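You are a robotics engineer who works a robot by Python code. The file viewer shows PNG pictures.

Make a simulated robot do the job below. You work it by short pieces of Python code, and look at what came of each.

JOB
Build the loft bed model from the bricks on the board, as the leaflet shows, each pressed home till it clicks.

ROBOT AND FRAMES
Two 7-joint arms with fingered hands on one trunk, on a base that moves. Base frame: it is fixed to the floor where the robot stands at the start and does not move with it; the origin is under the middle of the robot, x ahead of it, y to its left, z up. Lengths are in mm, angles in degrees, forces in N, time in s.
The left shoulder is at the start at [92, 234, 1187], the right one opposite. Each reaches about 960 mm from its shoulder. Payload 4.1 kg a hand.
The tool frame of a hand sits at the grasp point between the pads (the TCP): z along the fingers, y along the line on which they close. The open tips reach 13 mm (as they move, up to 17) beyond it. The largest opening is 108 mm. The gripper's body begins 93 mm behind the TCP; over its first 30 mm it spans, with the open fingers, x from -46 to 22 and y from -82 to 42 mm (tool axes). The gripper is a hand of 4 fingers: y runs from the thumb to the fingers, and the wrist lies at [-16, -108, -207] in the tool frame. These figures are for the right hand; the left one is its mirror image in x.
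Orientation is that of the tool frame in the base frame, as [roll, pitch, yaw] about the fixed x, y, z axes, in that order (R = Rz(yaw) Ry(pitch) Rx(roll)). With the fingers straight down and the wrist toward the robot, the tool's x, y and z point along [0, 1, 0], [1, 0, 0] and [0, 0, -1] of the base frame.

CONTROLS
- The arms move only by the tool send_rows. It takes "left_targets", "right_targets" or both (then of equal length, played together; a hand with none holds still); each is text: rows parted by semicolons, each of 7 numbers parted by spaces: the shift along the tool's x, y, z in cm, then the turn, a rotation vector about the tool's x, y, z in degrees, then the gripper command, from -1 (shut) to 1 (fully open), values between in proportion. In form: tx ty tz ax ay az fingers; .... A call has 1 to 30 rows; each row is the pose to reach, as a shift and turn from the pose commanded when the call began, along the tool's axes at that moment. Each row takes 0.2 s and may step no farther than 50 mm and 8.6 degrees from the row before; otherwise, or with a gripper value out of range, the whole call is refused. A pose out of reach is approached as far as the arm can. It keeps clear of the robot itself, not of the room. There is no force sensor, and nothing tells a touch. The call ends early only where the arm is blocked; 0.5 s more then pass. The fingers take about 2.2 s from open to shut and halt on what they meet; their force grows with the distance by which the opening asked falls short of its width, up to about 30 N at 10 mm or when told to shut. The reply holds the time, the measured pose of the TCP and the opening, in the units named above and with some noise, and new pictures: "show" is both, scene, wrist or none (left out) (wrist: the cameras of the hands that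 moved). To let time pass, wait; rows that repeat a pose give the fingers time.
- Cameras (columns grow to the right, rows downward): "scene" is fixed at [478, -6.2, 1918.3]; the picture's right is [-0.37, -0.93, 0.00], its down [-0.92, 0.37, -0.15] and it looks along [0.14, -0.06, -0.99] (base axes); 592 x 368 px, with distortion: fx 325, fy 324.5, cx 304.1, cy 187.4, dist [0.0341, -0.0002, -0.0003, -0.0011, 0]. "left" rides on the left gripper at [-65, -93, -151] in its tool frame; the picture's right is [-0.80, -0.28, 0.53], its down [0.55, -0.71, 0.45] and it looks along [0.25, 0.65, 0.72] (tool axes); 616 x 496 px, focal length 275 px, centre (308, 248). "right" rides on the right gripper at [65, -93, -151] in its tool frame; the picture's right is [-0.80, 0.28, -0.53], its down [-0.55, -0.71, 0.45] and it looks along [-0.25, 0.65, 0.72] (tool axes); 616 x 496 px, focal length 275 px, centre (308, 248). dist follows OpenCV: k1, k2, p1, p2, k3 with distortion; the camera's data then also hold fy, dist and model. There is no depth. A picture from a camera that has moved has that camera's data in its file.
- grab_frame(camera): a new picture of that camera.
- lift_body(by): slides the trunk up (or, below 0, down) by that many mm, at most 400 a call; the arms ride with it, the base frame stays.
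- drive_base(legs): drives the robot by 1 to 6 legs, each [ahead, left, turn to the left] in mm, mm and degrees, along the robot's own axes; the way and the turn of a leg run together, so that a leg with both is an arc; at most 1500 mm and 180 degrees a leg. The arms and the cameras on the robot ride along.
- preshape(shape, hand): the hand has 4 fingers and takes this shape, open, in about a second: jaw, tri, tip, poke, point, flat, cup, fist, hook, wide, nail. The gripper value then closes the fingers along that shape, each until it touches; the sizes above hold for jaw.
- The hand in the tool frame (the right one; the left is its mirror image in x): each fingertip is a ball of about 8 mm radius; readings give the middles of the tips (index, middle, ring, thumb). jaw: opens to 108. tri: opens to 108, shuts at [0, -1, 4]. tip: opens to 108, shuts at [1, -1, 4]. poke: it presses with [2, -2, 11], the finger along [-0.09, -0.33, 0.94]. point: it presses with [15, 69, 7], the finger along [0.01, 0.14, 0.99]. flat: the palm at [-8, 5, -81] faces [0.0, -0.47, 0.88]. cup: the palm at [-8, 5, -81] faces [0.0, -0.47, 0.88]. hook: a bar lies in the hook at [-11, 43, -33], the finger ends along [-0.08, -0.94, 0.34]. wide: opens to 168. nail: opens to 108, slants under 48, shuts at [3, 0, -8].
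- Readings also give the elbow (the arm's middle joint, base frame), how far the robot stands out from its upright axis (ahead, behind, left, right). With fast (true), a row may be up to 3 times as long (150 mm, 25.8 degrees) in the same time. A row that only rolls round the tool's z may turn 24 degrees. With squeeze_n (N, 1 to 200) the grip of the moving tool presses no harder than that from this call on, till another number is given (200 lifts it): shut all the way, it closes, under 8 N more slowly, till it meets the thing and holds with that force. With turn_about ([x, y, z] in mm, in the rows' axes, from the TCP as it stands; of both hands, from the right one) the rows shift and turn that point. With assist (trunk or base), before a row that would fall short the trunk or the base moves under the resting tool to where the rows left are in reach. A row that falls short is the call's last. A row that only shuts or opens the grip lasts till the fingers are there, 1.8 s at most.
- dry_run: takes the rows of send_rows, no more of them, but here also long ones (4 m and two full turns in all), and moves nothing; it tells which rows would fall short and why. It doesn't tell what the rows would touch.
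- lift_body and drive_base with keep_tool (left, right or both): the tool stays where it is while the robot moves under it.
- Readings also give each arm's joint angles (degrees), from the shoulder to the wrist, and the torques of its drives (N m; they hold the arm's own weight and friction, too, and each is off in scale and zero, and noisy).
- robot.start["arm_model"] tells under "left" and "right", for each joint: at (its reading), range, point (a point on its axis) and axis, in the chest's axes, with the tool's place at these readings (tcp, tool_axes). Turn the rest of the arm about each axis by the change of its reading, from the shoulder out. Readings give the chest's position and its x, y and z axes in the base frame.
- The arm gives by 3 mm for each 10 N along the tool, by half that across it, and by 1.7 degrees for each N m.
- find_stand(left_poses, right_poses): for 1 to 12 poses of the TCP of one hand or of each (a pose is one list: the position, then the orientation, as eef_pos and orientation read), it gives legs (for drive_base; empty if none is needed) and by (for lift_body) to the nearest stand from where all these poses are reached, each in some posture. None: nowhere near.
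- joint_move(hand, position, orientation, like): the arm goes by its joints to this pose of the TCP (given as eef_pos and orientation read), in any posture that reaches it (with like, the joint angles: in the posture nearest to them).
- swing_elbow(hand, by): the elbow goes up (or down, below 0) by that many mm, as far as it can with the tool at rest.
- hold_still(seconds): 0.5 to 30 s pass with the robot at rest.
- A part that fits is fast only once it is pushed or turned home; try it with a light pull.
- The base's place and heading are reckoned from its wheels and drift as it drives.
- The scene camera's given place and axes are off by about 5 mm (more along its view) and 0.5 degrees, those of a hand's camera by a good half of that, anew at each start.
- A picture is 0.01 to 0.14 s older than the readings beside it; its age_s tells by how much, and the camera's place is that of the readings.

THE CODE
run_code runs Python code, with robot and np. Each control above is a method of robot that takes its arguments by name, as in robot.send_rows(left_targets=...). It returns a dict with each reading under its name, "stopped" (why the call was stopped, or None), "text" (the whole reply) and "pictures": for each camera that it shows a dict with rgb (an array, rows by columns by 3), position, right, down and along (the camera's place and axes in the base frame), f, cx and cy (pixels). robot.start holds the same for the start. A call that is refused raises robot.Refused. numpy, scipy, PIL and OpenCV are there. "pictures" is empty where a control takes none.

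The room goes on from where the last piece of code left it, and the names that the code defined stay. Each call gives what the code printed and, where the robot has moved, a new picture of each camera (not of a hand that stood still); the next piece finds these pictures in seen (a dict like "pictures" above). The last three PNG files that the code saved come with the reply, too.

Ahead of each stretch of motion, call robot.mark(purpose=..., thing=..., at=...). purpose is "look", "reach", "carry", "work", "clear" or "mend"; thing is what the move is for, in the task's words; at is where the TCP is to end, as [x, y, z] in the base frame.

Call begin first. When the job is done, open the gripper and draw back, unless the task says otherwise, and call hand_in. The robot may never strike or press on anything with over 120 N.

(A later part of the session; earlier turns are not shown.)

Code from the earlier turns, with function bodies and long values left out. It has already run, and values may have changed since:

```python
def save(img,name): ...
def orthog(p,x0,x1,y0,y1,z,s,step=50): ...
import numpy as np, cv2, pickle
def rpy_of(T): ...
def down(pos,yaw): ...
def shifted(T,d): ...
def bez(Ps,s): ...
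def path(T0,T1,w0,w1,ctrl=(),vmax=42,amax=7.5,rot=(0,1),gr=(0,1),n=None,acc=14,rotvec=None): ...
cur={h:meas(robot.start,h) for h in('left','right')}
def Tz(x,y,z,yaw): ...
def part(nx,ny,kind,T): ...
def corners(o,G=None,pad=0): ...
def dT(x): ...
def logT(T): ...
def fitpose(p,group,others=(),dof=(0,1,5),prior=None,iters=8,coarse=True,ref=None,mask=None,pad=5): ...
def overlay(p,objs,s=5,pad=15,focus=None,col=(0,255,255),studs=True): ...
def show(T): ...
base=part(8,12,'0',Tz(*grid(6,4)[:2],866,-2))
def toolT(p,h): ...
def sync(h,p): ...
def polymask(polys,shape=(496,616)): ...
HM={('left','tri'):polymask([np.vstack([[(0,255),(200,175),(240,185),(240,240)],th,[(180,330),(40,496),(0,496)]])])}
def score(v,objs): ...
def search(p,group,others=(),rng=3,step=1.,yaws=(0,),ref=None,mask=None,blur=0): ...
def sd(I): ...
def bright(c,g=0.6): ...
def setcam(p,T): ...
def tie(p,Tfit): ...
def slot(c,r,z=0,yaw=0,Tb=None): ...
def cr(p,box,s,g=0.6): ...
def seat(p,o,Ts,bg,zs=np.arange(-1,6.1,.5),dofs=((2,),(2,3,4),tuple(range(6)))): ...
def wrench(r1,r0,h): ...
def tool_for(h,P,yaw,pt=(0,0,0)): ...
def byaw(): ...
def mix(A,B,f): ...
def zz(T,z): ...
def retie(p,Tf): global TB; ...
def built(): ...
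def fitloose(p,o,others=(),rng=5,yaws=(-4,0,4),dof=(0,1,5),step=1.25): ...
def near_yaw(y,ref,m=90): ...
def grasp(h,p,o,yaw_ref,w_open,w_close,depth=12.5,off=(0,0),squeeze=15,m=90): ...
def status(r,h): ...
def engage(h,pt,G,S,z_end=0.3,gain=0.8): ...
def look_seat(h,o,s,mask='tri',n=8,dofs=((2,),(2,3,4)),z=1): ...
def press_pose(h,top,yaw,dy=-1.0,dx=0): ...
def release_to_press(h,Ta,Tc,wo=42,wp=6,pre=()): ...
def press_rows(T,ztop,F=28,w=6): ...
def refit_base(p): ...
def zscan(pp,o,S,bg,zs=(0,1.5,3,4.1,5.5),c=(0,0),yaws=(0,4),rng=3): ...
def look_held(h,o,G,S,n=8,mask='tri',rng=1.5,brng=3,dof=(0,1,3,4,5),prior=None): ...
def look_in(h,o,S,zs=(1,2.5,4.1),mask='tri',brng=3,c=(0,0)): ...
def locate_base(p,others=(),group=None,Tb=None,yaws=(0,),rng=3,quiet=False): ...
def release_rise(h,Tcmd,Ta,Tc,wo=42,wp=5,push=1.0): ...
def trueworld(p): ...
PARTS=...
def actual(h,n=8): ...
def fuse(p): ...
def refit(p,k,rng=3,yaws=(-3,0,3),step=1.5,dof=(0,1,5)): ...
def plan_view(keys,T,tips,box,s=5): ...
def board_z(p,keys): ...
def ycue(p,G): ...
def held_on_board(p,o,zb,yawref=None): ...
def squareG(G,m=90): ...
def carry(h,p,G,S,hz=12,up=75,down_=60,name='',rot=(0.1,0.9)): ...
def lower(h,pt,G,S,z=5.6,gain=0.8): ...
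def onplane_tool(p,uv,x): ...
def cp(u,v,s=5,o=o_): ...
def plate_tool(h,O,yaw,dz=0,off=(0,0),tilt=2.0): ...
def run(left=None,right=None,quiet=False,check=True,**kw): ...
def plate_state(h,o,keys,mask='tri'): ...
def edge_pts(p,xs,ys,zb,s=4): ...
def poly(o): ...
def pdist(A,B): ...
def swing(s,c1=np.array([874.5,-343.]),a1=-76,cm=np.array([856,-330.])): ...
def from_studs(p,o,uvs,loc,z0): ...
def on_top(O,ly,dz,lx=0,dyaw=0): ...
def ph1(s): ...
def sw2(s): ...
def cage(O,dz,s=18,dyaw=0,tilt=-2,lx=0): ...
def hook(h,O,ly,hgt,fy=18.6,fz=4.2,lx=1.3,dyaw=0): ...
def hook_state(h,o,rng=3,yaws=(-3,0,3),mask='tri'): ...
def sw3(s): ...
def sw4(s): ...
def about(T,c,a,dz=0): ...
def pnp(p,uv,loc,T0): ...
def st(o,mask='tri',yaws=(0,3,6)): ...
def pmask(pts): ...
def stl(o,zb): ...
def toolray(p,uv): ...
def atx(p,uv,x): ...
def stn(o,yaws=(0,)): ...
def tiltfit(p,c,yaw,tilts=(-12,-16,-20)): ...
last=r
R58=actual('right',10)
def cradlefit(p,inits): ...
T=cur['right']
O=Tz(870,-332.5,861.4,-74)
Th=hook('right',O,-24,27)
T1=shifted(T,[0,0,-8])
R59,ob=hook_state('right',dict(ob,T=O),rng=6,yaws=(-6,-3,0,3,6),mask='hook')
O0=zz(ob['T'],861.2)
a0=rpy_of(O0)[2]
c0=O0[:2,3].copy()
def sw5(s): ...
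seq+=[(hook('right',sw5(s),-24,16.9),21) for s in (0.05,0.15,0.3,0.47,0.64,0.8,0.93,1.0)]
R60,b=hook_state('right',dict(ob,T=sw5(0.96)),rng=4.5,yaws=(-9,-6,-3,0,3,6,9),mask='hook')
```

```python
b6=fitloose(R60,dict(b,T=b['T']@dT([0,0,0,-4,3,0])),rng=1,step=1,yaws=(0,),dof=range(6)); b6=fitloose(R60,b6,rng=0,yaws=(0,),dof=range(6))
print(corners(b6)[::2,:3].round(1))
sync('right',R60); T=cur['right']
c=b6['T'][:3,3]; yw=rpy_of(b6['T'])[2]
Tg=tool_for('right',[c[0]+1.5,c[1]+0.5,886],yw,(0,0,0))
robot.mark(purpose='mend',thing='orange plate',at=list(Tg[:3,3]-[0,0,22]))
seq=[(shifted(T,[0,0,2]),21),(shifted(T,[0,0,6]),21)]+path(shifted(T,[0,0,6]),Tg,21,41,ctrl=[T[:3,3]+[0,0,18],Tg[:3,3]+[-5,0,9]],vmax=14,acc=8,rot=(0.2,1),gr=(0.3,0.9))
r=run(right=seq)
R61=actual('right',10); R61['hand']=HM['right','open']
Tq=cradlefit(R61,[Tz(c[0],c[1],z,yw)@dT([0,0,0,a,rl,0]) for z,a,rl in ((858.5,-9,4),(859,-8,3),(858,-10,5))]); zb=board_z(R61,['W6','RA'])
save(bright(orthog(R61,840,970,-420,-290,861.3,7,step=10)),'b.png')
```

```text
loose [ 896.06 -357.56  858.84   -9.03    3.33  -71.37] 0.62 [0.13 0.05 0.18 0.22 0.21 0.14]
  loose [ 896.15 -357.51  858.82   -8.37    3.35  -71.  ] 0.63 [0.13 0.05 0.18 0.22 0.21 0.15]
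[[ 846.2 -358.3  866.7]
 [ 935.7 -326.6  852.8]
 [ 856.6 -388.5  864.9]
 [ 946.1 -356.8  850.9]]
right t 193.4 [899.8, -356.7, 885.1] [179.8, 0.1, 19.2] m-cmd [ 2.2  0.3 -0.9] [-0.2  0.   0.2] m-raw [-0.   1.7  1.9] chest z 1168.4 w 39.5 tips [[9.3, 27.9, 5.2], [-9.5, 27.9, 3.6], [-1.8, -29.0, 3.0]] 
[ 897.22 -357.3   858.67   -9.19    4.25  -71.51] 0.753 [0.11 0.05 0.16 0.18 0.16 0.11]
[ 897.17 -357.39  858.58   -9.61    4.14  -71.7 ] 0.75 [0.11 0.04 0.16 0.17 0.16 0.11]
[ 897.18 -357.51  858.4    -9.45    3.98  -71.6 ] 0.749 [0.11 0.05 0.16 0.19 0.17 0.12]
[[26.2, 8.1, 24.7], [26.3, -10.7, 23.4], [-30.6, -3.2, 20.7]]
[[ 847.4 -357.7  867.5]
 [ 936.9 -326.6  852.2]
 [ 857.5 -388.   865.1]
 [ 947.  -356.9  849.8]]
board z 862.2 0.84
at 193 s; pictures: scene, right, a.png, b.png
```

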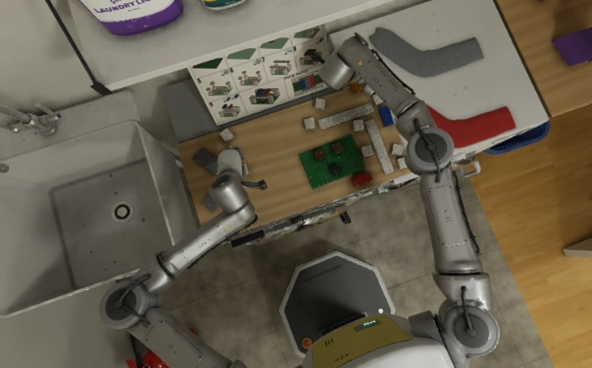

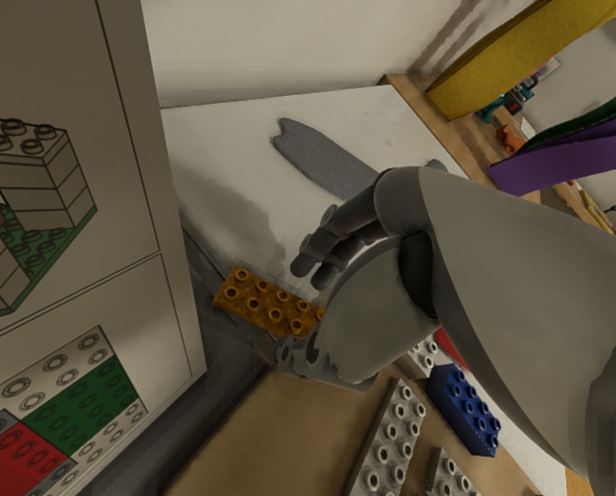

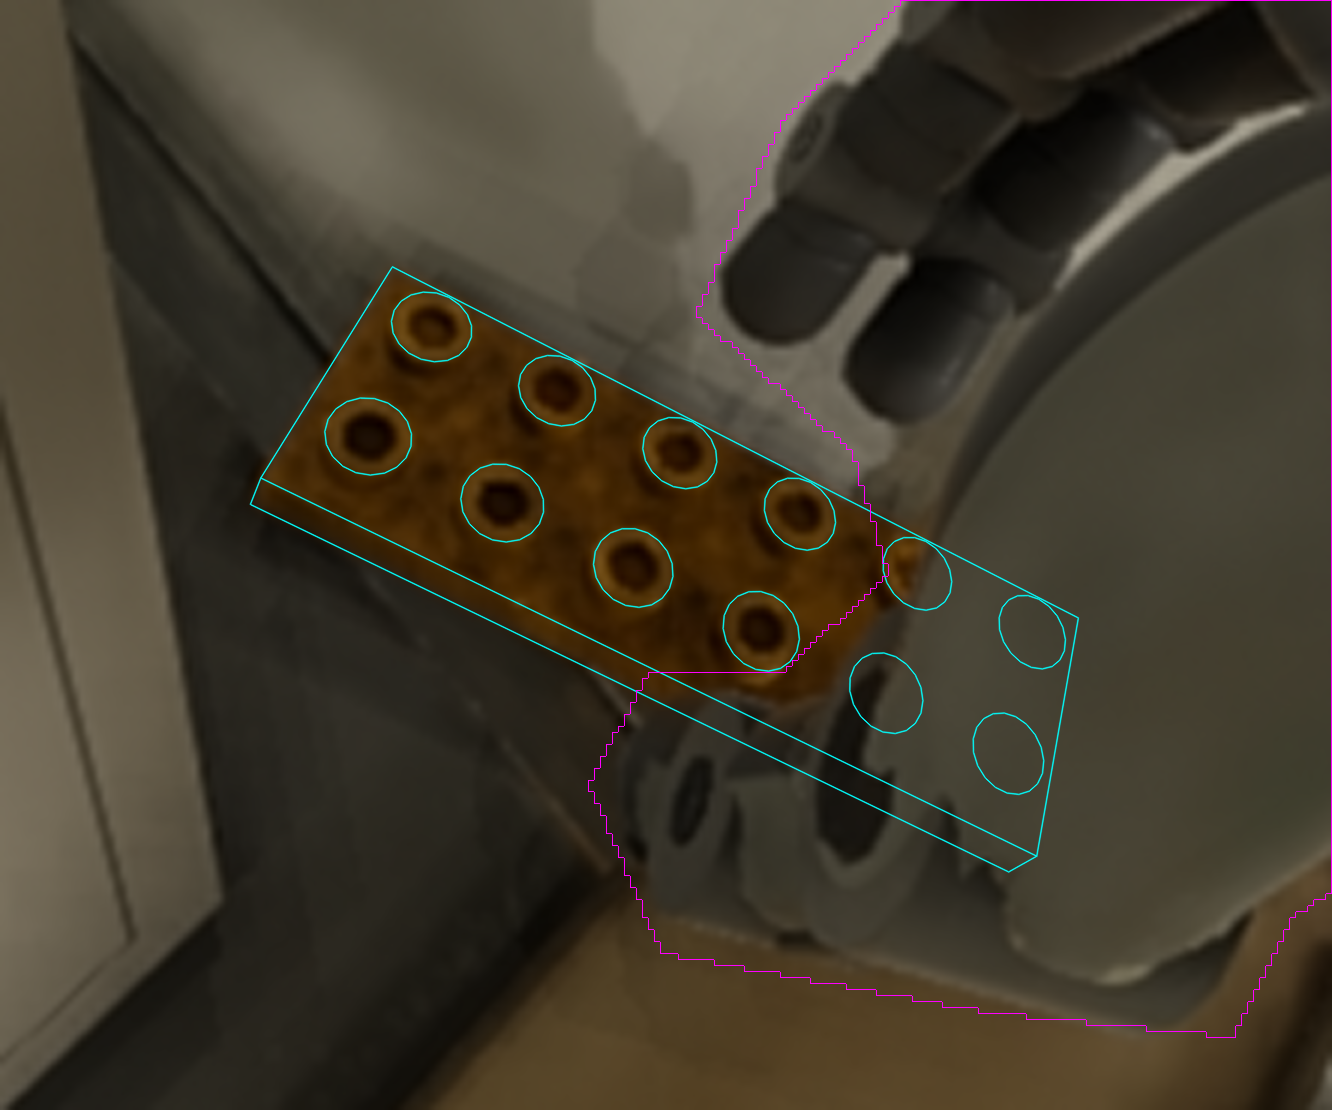

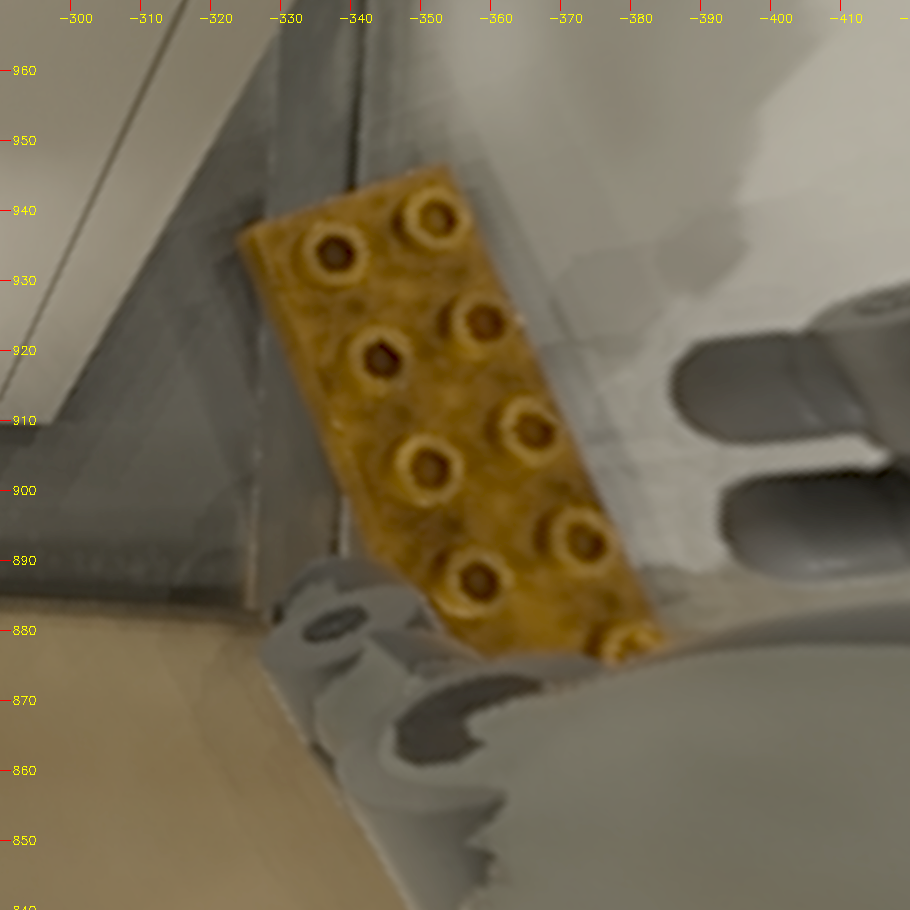

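```python
Tq=Tq.copy(); sync('right',R61)
yw=rpy_of(Tq)[2]
def grip_pose(O,s,hz,pitch,roll,yaw,tips=((9,23.5,4.2),(-9.2,23.5,4.0),(-1,-23.5,2.8))):
    R=down([0,0,0],yaw)@dT([0,0,0,roll,0,0])@dT([0,0,0,0,-pitch,0]); tp=np.array(tips,float)
    mid=(tp[0]+tp[1])/4+tp[2]/2
    R[:3,3]=(O@[0,s,hz,1])[:3]-R[:3,:3]@mid
    return R,[(np.linalg.inv(O)@R@[*t,1])[:3].round(1).tolist() for t in tp],[(R@[*t,1])[:3].round(1).tolist() for t in tp]
Tg,loc,wd=grip_pose(Tq,3.0,3.3,4,2.4,yw); print(show(Tg),loc,wd)
robot.mark(purpose='mend',thing='orange plate',at=list(Tg[:3,3]))
T=cur['right']
seq=[(zz(mix(T,Tg,.5),T[2,3]-3),40),(zz(mix(T,Tg,.9),T[2,3]-10),39),(zz(Tg,Tg[2,3]+5),39),(zz(Tg,Tg[2,3]+1.3),39),(Tg,39)]
r=run(right=seq)
R62=actual('right',10); R62['hand']=HM['right','open']
Tq2=cradlefit(R62,[Tq]); zb=board_z(R62,['W6','RA']); print(show(toolT(R62,'right')),last['right_joint torques'],last['right_joint angles'][3],R62['tips'])
```

```text
[ 901.39 -356.27  864.84 -177.59    4.     18.66] [[23.5, 12.5, 4.2], [23.5, -5.7, 2.7], [-23.5, 2.6, 3.2]] [[917.0, -375.6, 859.0], [899.8, -381.4, 860.5], [892.8, -334.3, 863.1]]
right t 194.5 [901.2, -357.7, 865.6] [-177.5, 3.9, 18.8] m-cmd [-0.2 -1.4  0.8] [ 0.1 -0.1  0.1] m-raw [-0.5  0.4  2.5] chest z 1168.5 w 39.5 tips [[9.1, 26.7, 5.0], [-9.6, 26.7, 4.2], [-2.3, -28.0, 2.9]] 
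[ 896.32 -357.93  858.18   -9.06    4.17  -71.3 ] 0.763 [0.11 0.05 0.15 0.17 0.17 0.11]
[[27.5, 13.2, 4.3], [27.4, -5.5, 3.4], [-27.3, 1.9, 3.8]]
[[ 846.5 -358.5  866.9]
 [ 935.9 -327.1  851.8]
 [ 856.7 -388.8  864.6]
 [ 946.2 -357.3  849.5]]
board z 861.41 0.84
[ 901.37 -357.39  865.08 -177.47    3.86   18.77] [26.18, 8.45, 4.81, -0.11, 0.52, 0.05, 0.03] 16.4 [[  9.1  26.7   5. ]
 [ -9.6  26.7   4.2]
 [-26.9  -7.8 -59.5]
 [ -2.3 -28.    2.9]]
at 195 s; pictures: scene, right, a.png
```

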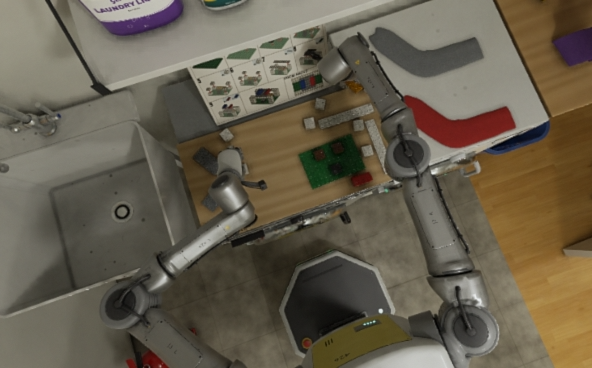

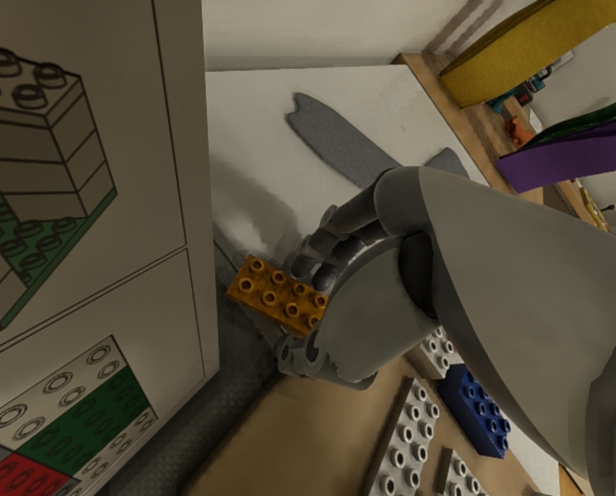

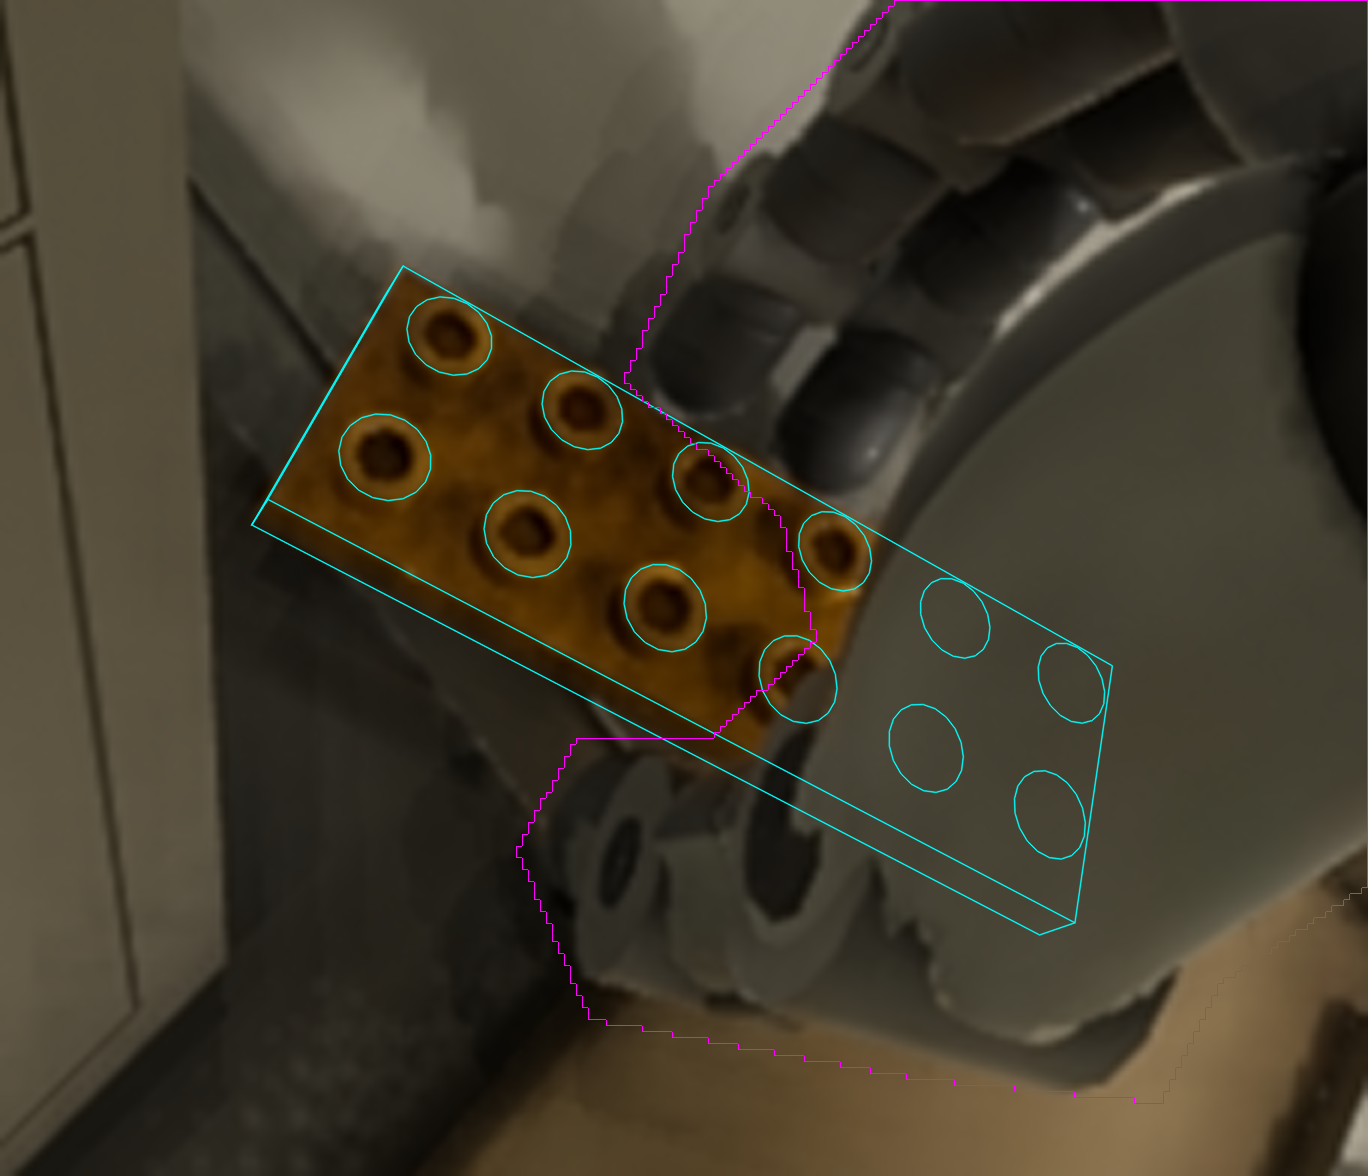

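```python
T=cur['right']
r=run(right=[(T,18)],squeeze_n=25)
R63=actual('right',10); R63['hand']=HM['right','tri']
Tq3=cradlefit(R63,[Tq2,Tq2@Tz(0,0,3,0),Tq2@dT([0,0,0,5,0,0])]); print(show(toolT(R63,'right')),last['right_joint torques'],R63['tips'])
save(cr(R63,(220,230,400,390),7,0.5),'b.png')
```

```text
right t 196.0 [902.6, -357.2, 864.0] [-177.5, 3.9, 18.8] m-cmd [ 1.2 -0.9 -0.8] [ 0.1 -0.1  0.1] m-raw [0.9 0.9 0.9] chest z 1168.4 w 21.8 tips [[8.4, 18.4, 4.1], [-10.8, 18.2, 4.9], [-0.1, -17.8, 3.7]] 
[ 897.59 -356.95  858.68   -8.98    4.71  -71.52] 0.702 [0.12 0.05 0.17 0.18 0.2  0.12]
[ 897.66 -356.63  859.05   -8.8     5.17  -71.47] 0.703 [0.13 0.06 0.17 0.17 0.2  0.12]
[ 897.64 -356.92  858.71   -8.79    4.87  -71.38] 0.703 [0.11 0.06 0.15 0.18 0.19 0.12]
[[19.1, 12.1, 3.5], [18.9, -6.9, 1.1], [-17.1, 3.8, 1.7]]
[[ 847.8 -357.6  867.4]
 [ 937.3 -326.1  852.8]
 [ 858.  -387.8  864.7]
 [ 947.5 -356.3  850. ]]
[ 902.15 -356.47  864.18 -177.48    3.89   18.83] [28.4, 8.97, 4.92, 0.18, 0.41, -0.15, 0.17] [[  8.4  18.4   4.1]
 [-10.8  18.2   4.9]
 [-27.2  -7.6 -66.6]
 [ -0.1 -17.8   3.7]]
at 196 s; pictures: scene, right, a.png, b.png
```

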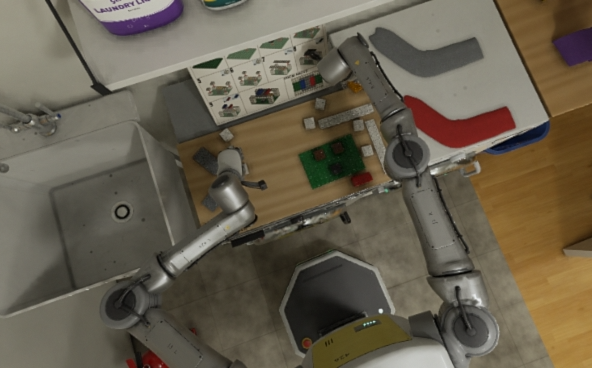

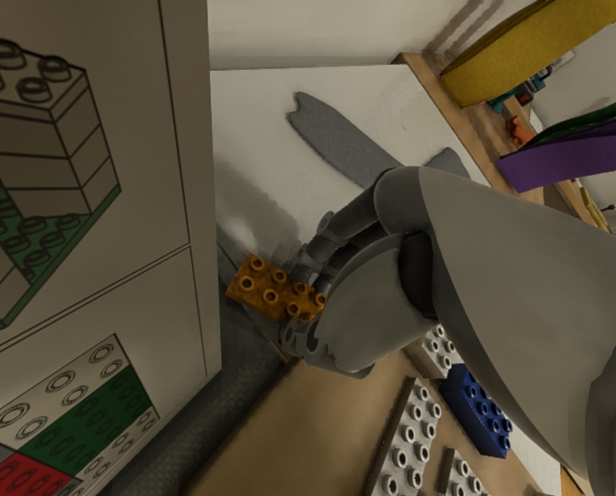

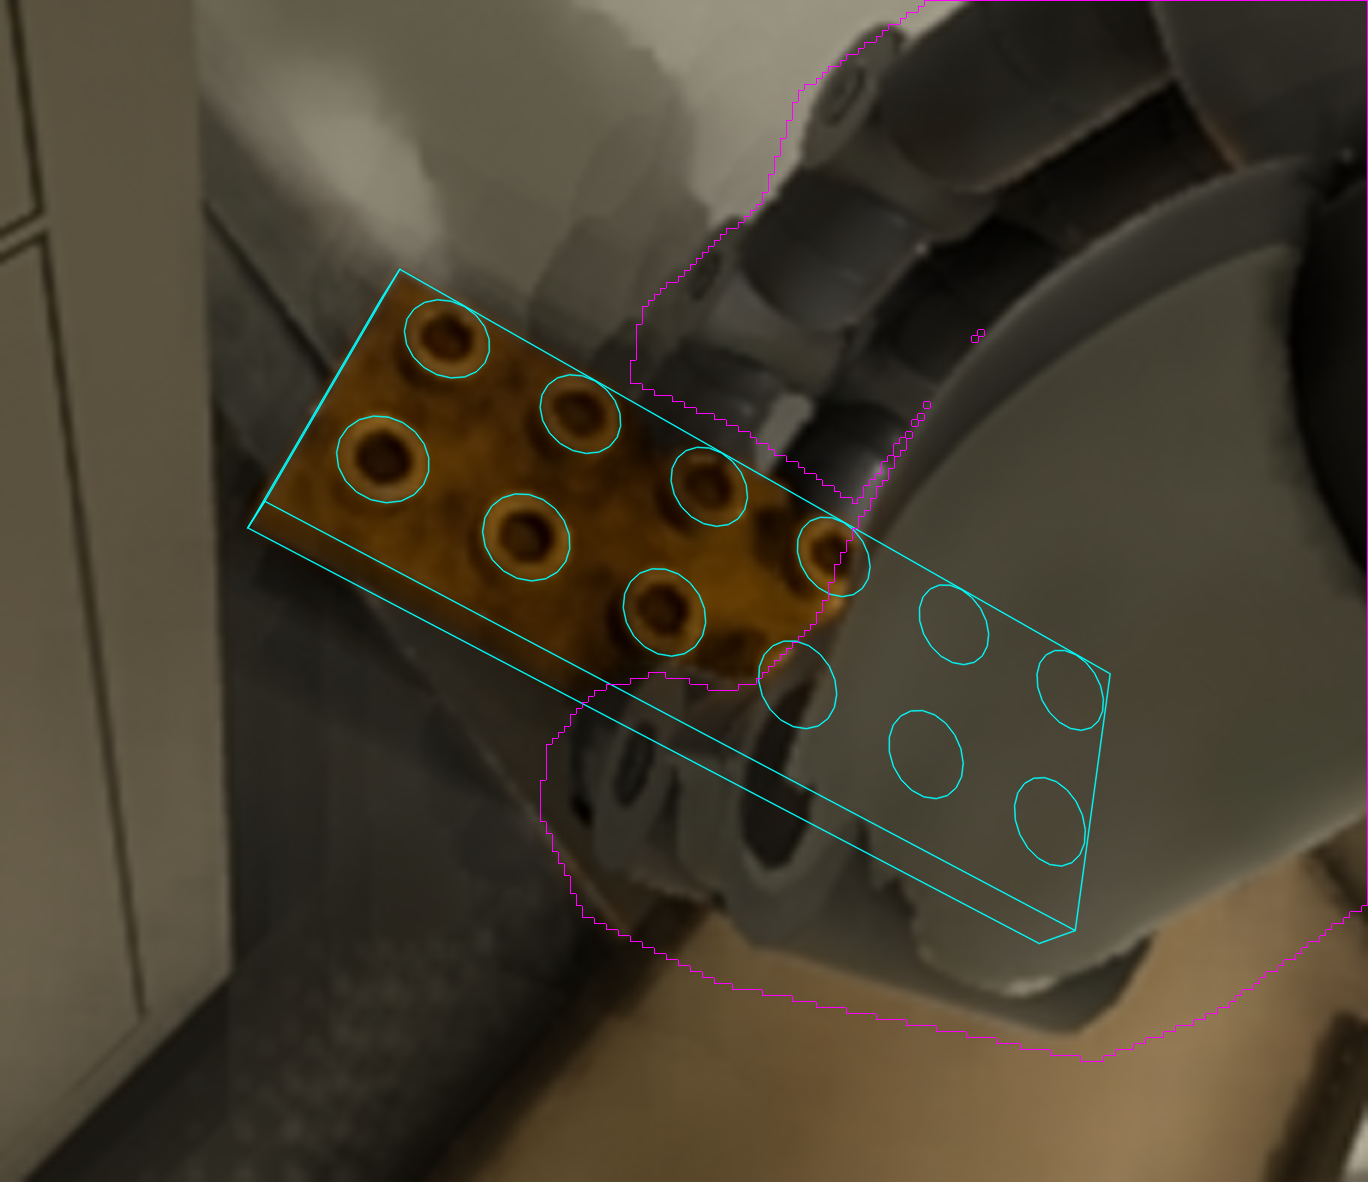

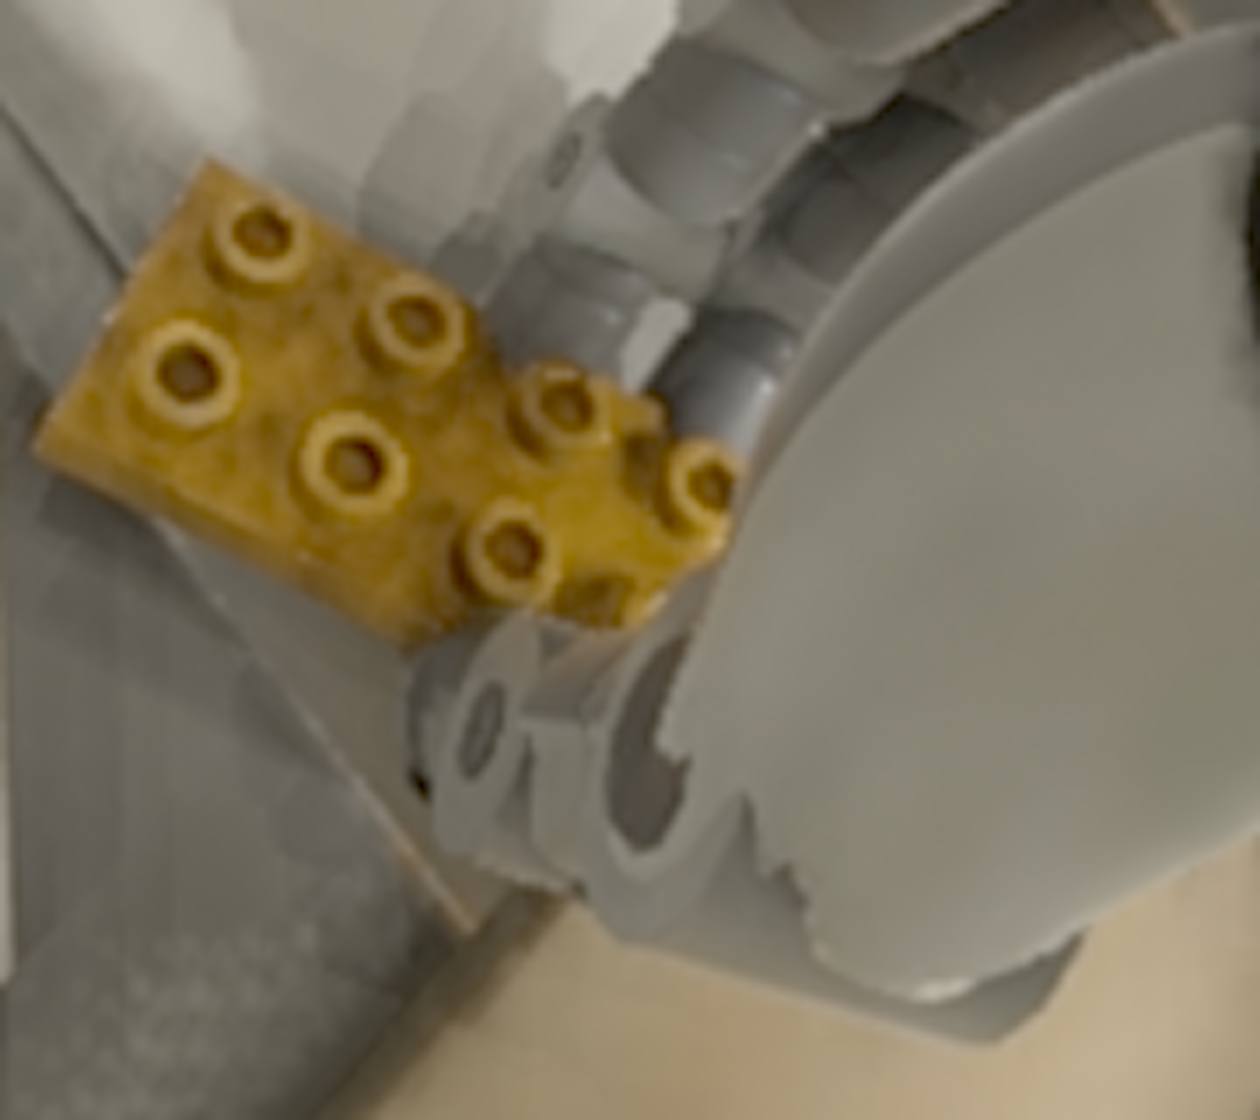

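```python
import inspect
h='right'
robot.mark(purpose='carry',thing='orange 2x6 plate',at=list(slot(6,6,19.2)[:3,3]+[0,0,6]))
T=cur[h]; G63=np.linalg.inv(toolT(R63,h))@Tq3
r=run(right=[(shifted(T,[0,0,z]),18) for z in (2,6,12,16)])
R64=actual(h,8); R64['hand']=HM['right','tri']
print(R64['tips'].round(1),R64['w'])
Tq4=cradlefit(R64,[toolT(R64,h)@G63,Tq3])
save(cr(R64,(170,180,470,460),3),'b.png')
```

```text
right t 198.0 [899.0, -356.8, 878.7] [-177.5, 3.9, 18.9] m-cmd [-2.4 -0.5 -2.1] [ 0.1 -0.1  0.2] m-raw [-2.8  1.3 -0.4] chest z 1168.4 w 20.7 tips [[8.4, 18.4, 4.1], [-10.8, 18.2, 4.9], [-1.5, -18.9, 3.2]] 
[[  8.4  18.4   4.1]
 [-10.8  18.2   4.9]
 [-26.7  -5.  -71.2]
 [ -1.5 -18.9   3.2]] 20.7
[ 894.26 -357.32  872.94   -9.06    4.78  -70.87] 0.697 [0.12 0.05 0.16 0.18 0.2  0.12]
[ 894.3  -357.34  872.81   -8.66    4.8   -70.67] 0.708 [0.13 0.05 0.17 0.17 0.2  0.11]
[[19.4, 11.9, 4.1], [19.0, -7.2, 1.7], [-18.0, 2.6, 2.7]]
[[ 844.4 -358.6  881.4]
 [ 933.6 -326.   866.9]
 [ 855.  -388.7  878.7]
 [ 944.2 -356.1  864.3]]
at 198 s; pictures: scene, right, a.png, b.png
```

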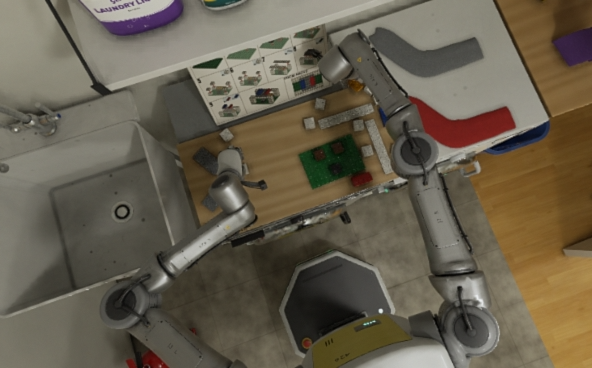

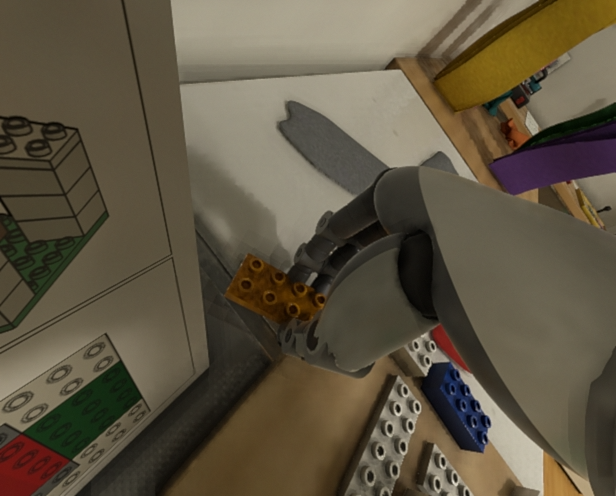

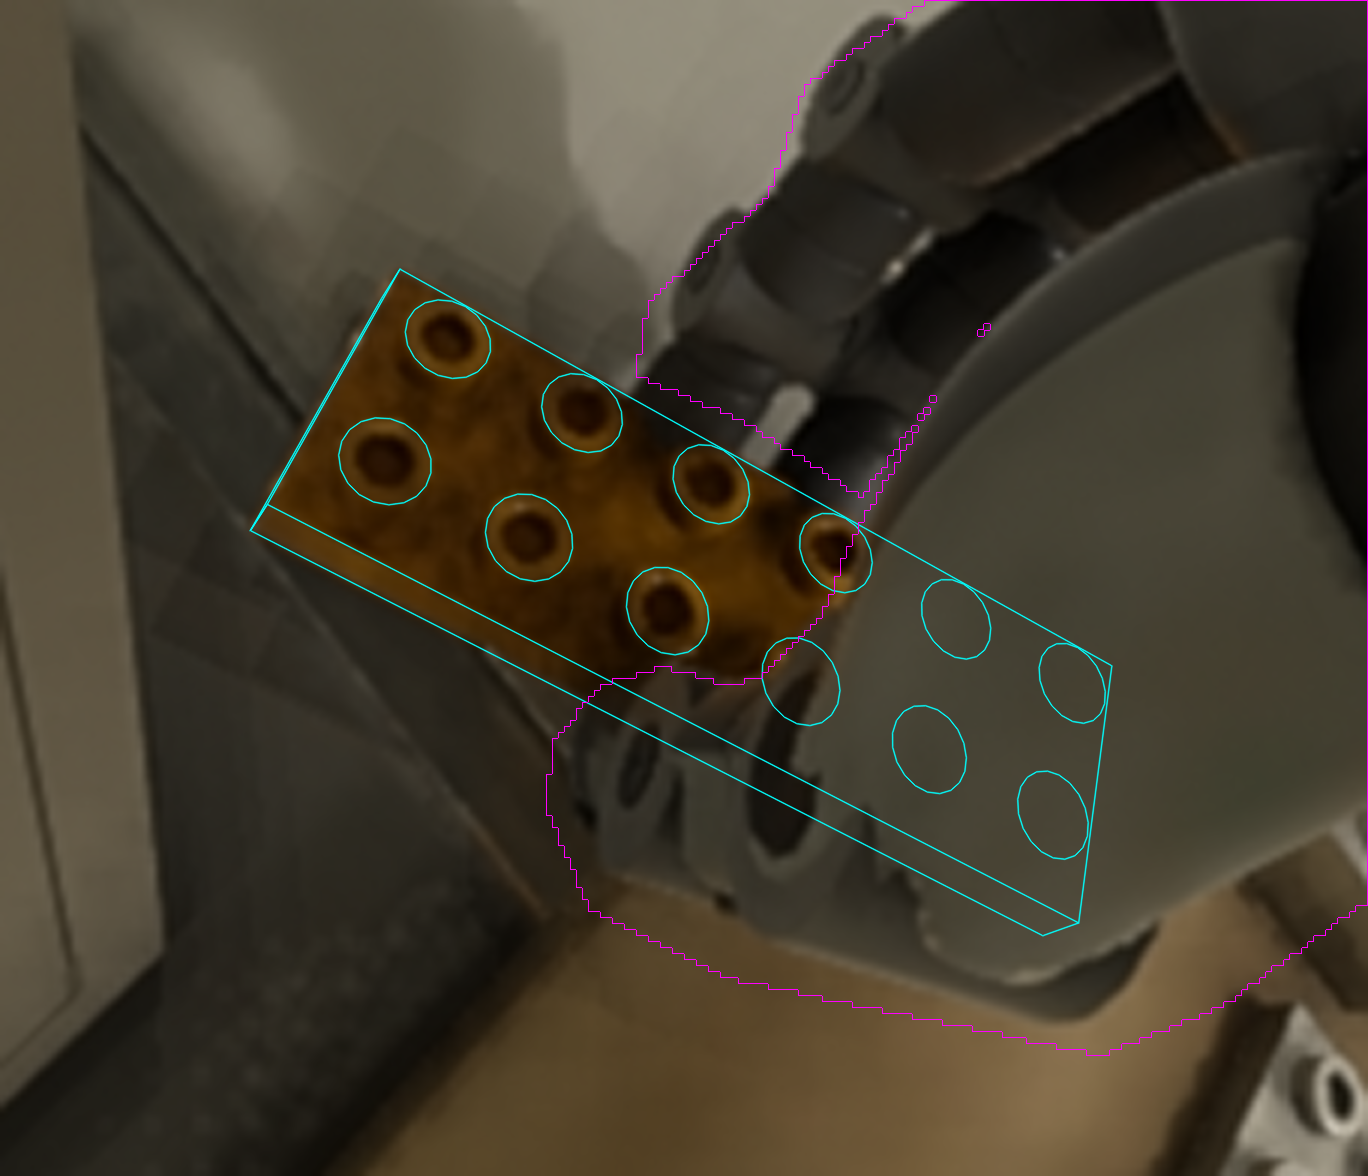

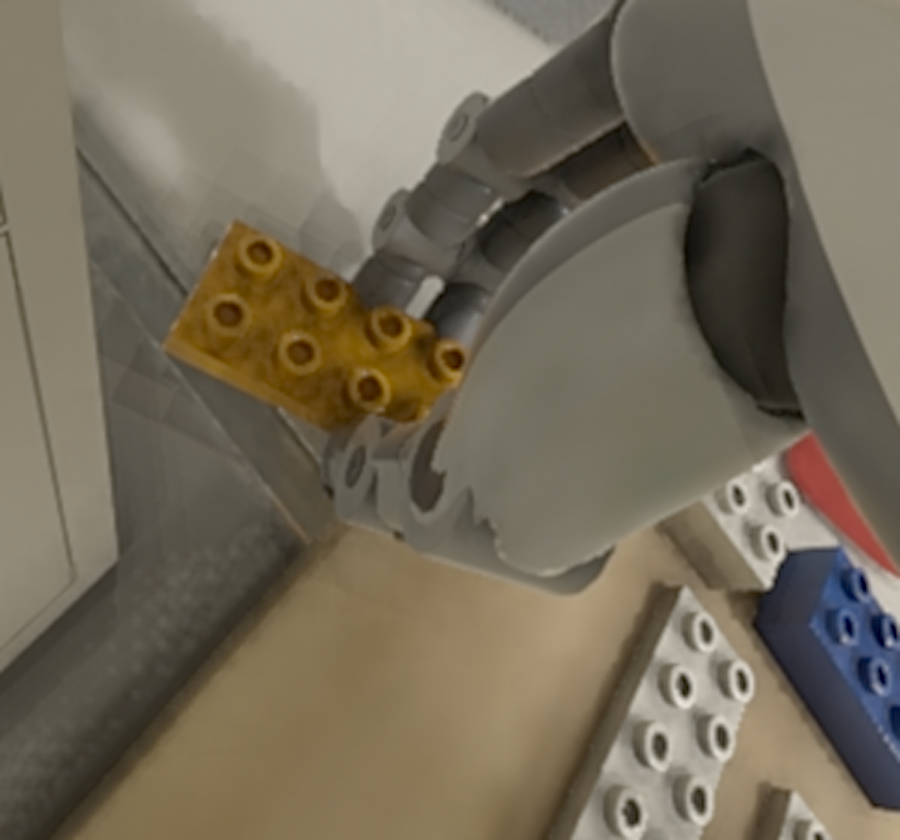

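```python
G=np.linalg.inv(toolT(R64,h))@Tq4; S=(6,6,19.2,0); print(show(G))
Th=slot(*S)@Tz(0,0,13,0)@np.linalg.inv(G); print(show(Th))
cur[h]=mix(cur[h],toolT(R64,h),0.5); T=cur[h]
robot.mark(purpose='carry',thing='orange 2x6 plate',at=list((slot(*S)@np.linalg.inv(G))[:3,3]))
seq=path(T,Th,18,18,ctrl=[T[:3,3]+[-35,0,75],Th[:3,3]+[0,0,55]],rot=(0.1,0.9),acc=12)
print(len(seq))
r=run(right=seq)
oo=part(2,6,'p',None)
pt,Tp,Gn=look_held(h,oo,G,S,rng=3)
print(pt['tips'].round(1),pt['w'])
save(overlay(pt,[base]+built()+[dict(oo,T=Tp)],s=4,pad=20),'a.png')
```

```text
[ -4.07  -0.93   6.43 175.21  -2.25  89.21]
[ 694.25 -189.61  905.98  177.82   -4.83   88.96]
15
right t 202.2 [693.9, -189.0, 906.0] [178.0, -4.7, 88.8] m-cmd [-0.3  0.6  0. ] [-0.1  0.2 -0.1] m-raw [-2.   2.1 -0.3] chest z 1169.3 w 20.7 tips [[9.8, 17.4, 3.4], [-9.7, 17.9, 3.3], [-1.5, -18.9, 3.2]] 
base [ 661.15 -192.7   861.85    0.01   -0.06   -0.22] 0.725
tool [ 693.74 -189.77  905.84  178.03   -4.74   88.81] tool-cmd [-0.51 -0.16 -0.14]
part 0.79 in tool [ -3.55  -0.88   6.47 175.5   -1.85  88.05] ycue -0.18
ERR [-0.13  0.07 12.87  0.17 -0.28  0.97]  with old G [-0.2  -0.45 12.87 -0.08  0.21 -0.16]
[[  9.8  17.4   3.4]
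 [ -9.7  17.9   3.3]
 [-26.7  -5.  -71.2]
 [ -1.5 -18.9   3.2]] 20.7
at 202 s; pictures: scene, right, a.png
```

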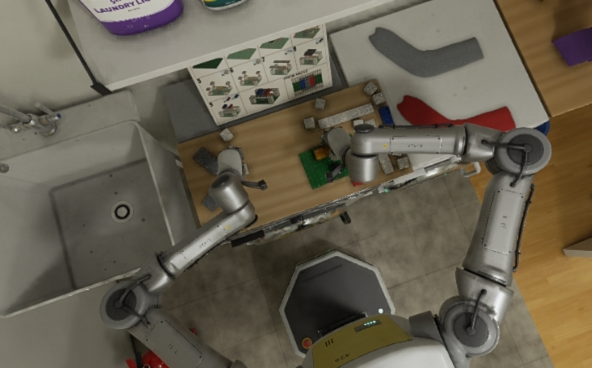

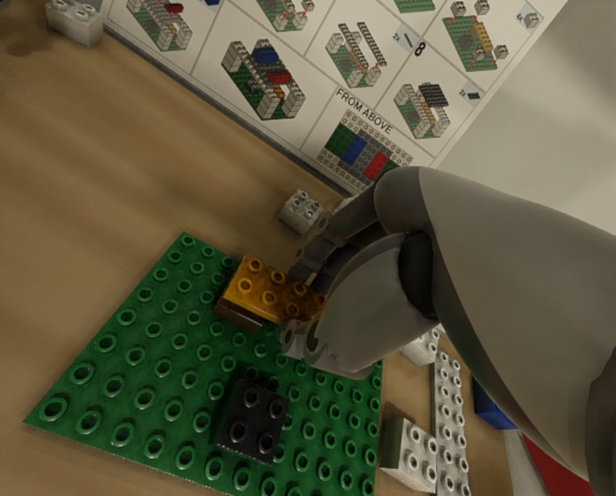

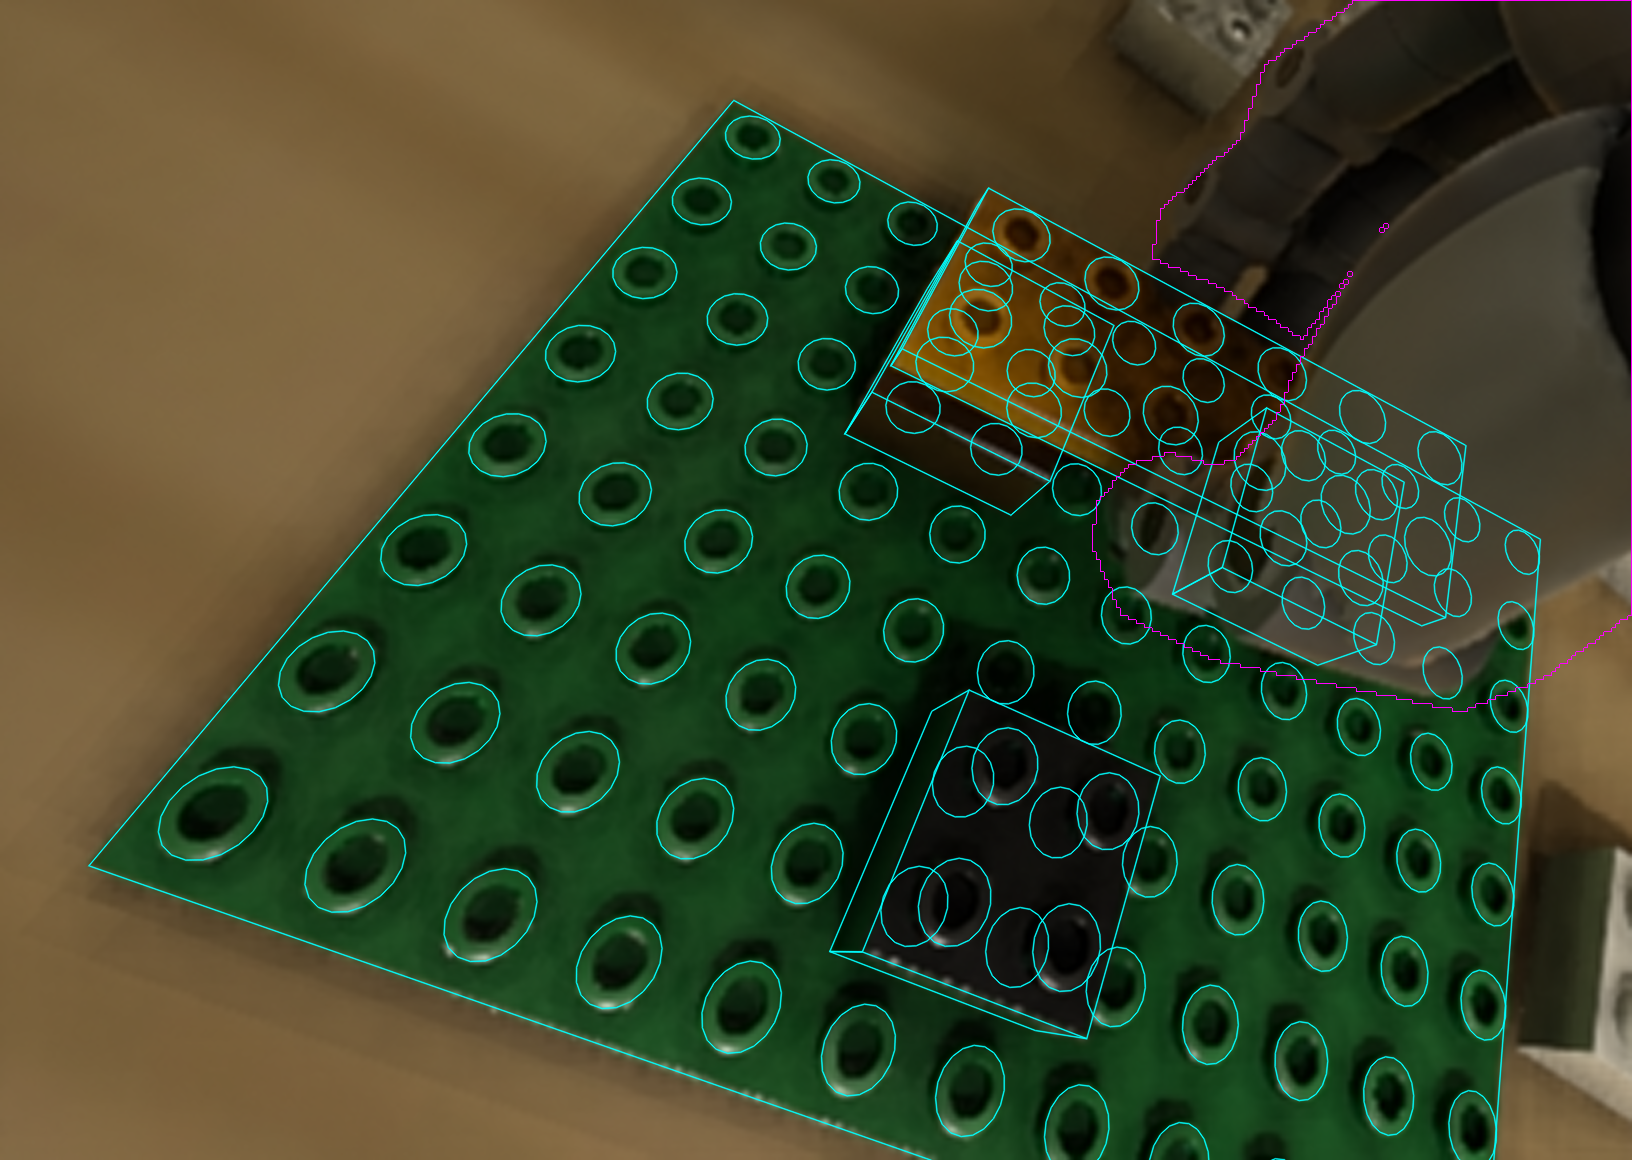

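```python
Tt=toolT(pt,h)
T6,I,e=fitpose(pt,[dict(oo,T=Tp)],[base]+built(),dof=range(6),coarse=False,iters=15)
print('6dof',show(np.linalg.inv(Tt)@T6),round(e,3),sd(I),logT(np.linalg.inv(slot(*S))@T6).round(2))
r=lower(h,pt,Gn,S,z=6.0)
pt,Tp,Gn2=look_held(h,oo,Gn,S)
Tt=toolT(pt,h)
T6,I,e=fitpose(pt,[dict(oo,T=Tp)],[base]+built(),dof=range(6),coarse=False,iters=15)
print('6dof',show(np.linalg.inv(Tt)@T6),round(e,3),sd(I),logT(np.linalg.inv(slot(*S))@T6).round(2))
print(pt['tips'].round(1),pt['w'])
save(overlay(pt,[built()[0],dict(oo,T=Tp)],s=8,pad=10),'a.png')
```

```text
6dof [ -3.51  -0.95   6.35 175.59  -1.78  88.  ] 0.79 [0.09 0.04 0.14 0.15 0.19 0.09] [-0.2   0.1  13.    0.26 -0.35  1.01]
right t 203.2 [693.6, -190.3, 899.6] [178.0, -4.8, 88.0] m-cmd [-0.3 -0.5  0.6] [ 0.2 -0.3  0.2] m-raw [-2.4  0.8  0.2] chest z 1169.3 w 20.7 tips [[9.8, 17.4, 3.4], [-9.7, 17.9, 3.3], [-1.5, -18.9, 3.2]] 
base [ 659.87 -192.73  862.52    0.      0.01   -0.22] 0.737
tool [ 693.07 -190.28  899.22  178.06   -4.75   88.  ] tool-cmd [-0.84 -0.46  0.27]
part 0.76 in tool [ -3.53  -0.84   6.48 175.74  -1.97  87.89] ycue -0.14
ERR [ 0.47 -0.37  6.25  0.41 -0.14  0.33]  with old G [ 0.44 -0.39  6.25  0.18 -0.25  0.16]
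6dof [ -3.5   -0.83   6.39 175.65  -1.78  87.85] 0.766 [0.1  0.04 0.15 0.16 0.19 0.1 ] [ 0.49 -0.35  6.35  0.33 -0.33  0.35]
[[  9.8  17.4   3.4]
 [ -9.7  17.9   3.3]
 [-26.7  -5.  -71.2]
 [ -1.5 -18.9   3.2]] 20.7
at 203 s; pictures: scene, right, a.png
```

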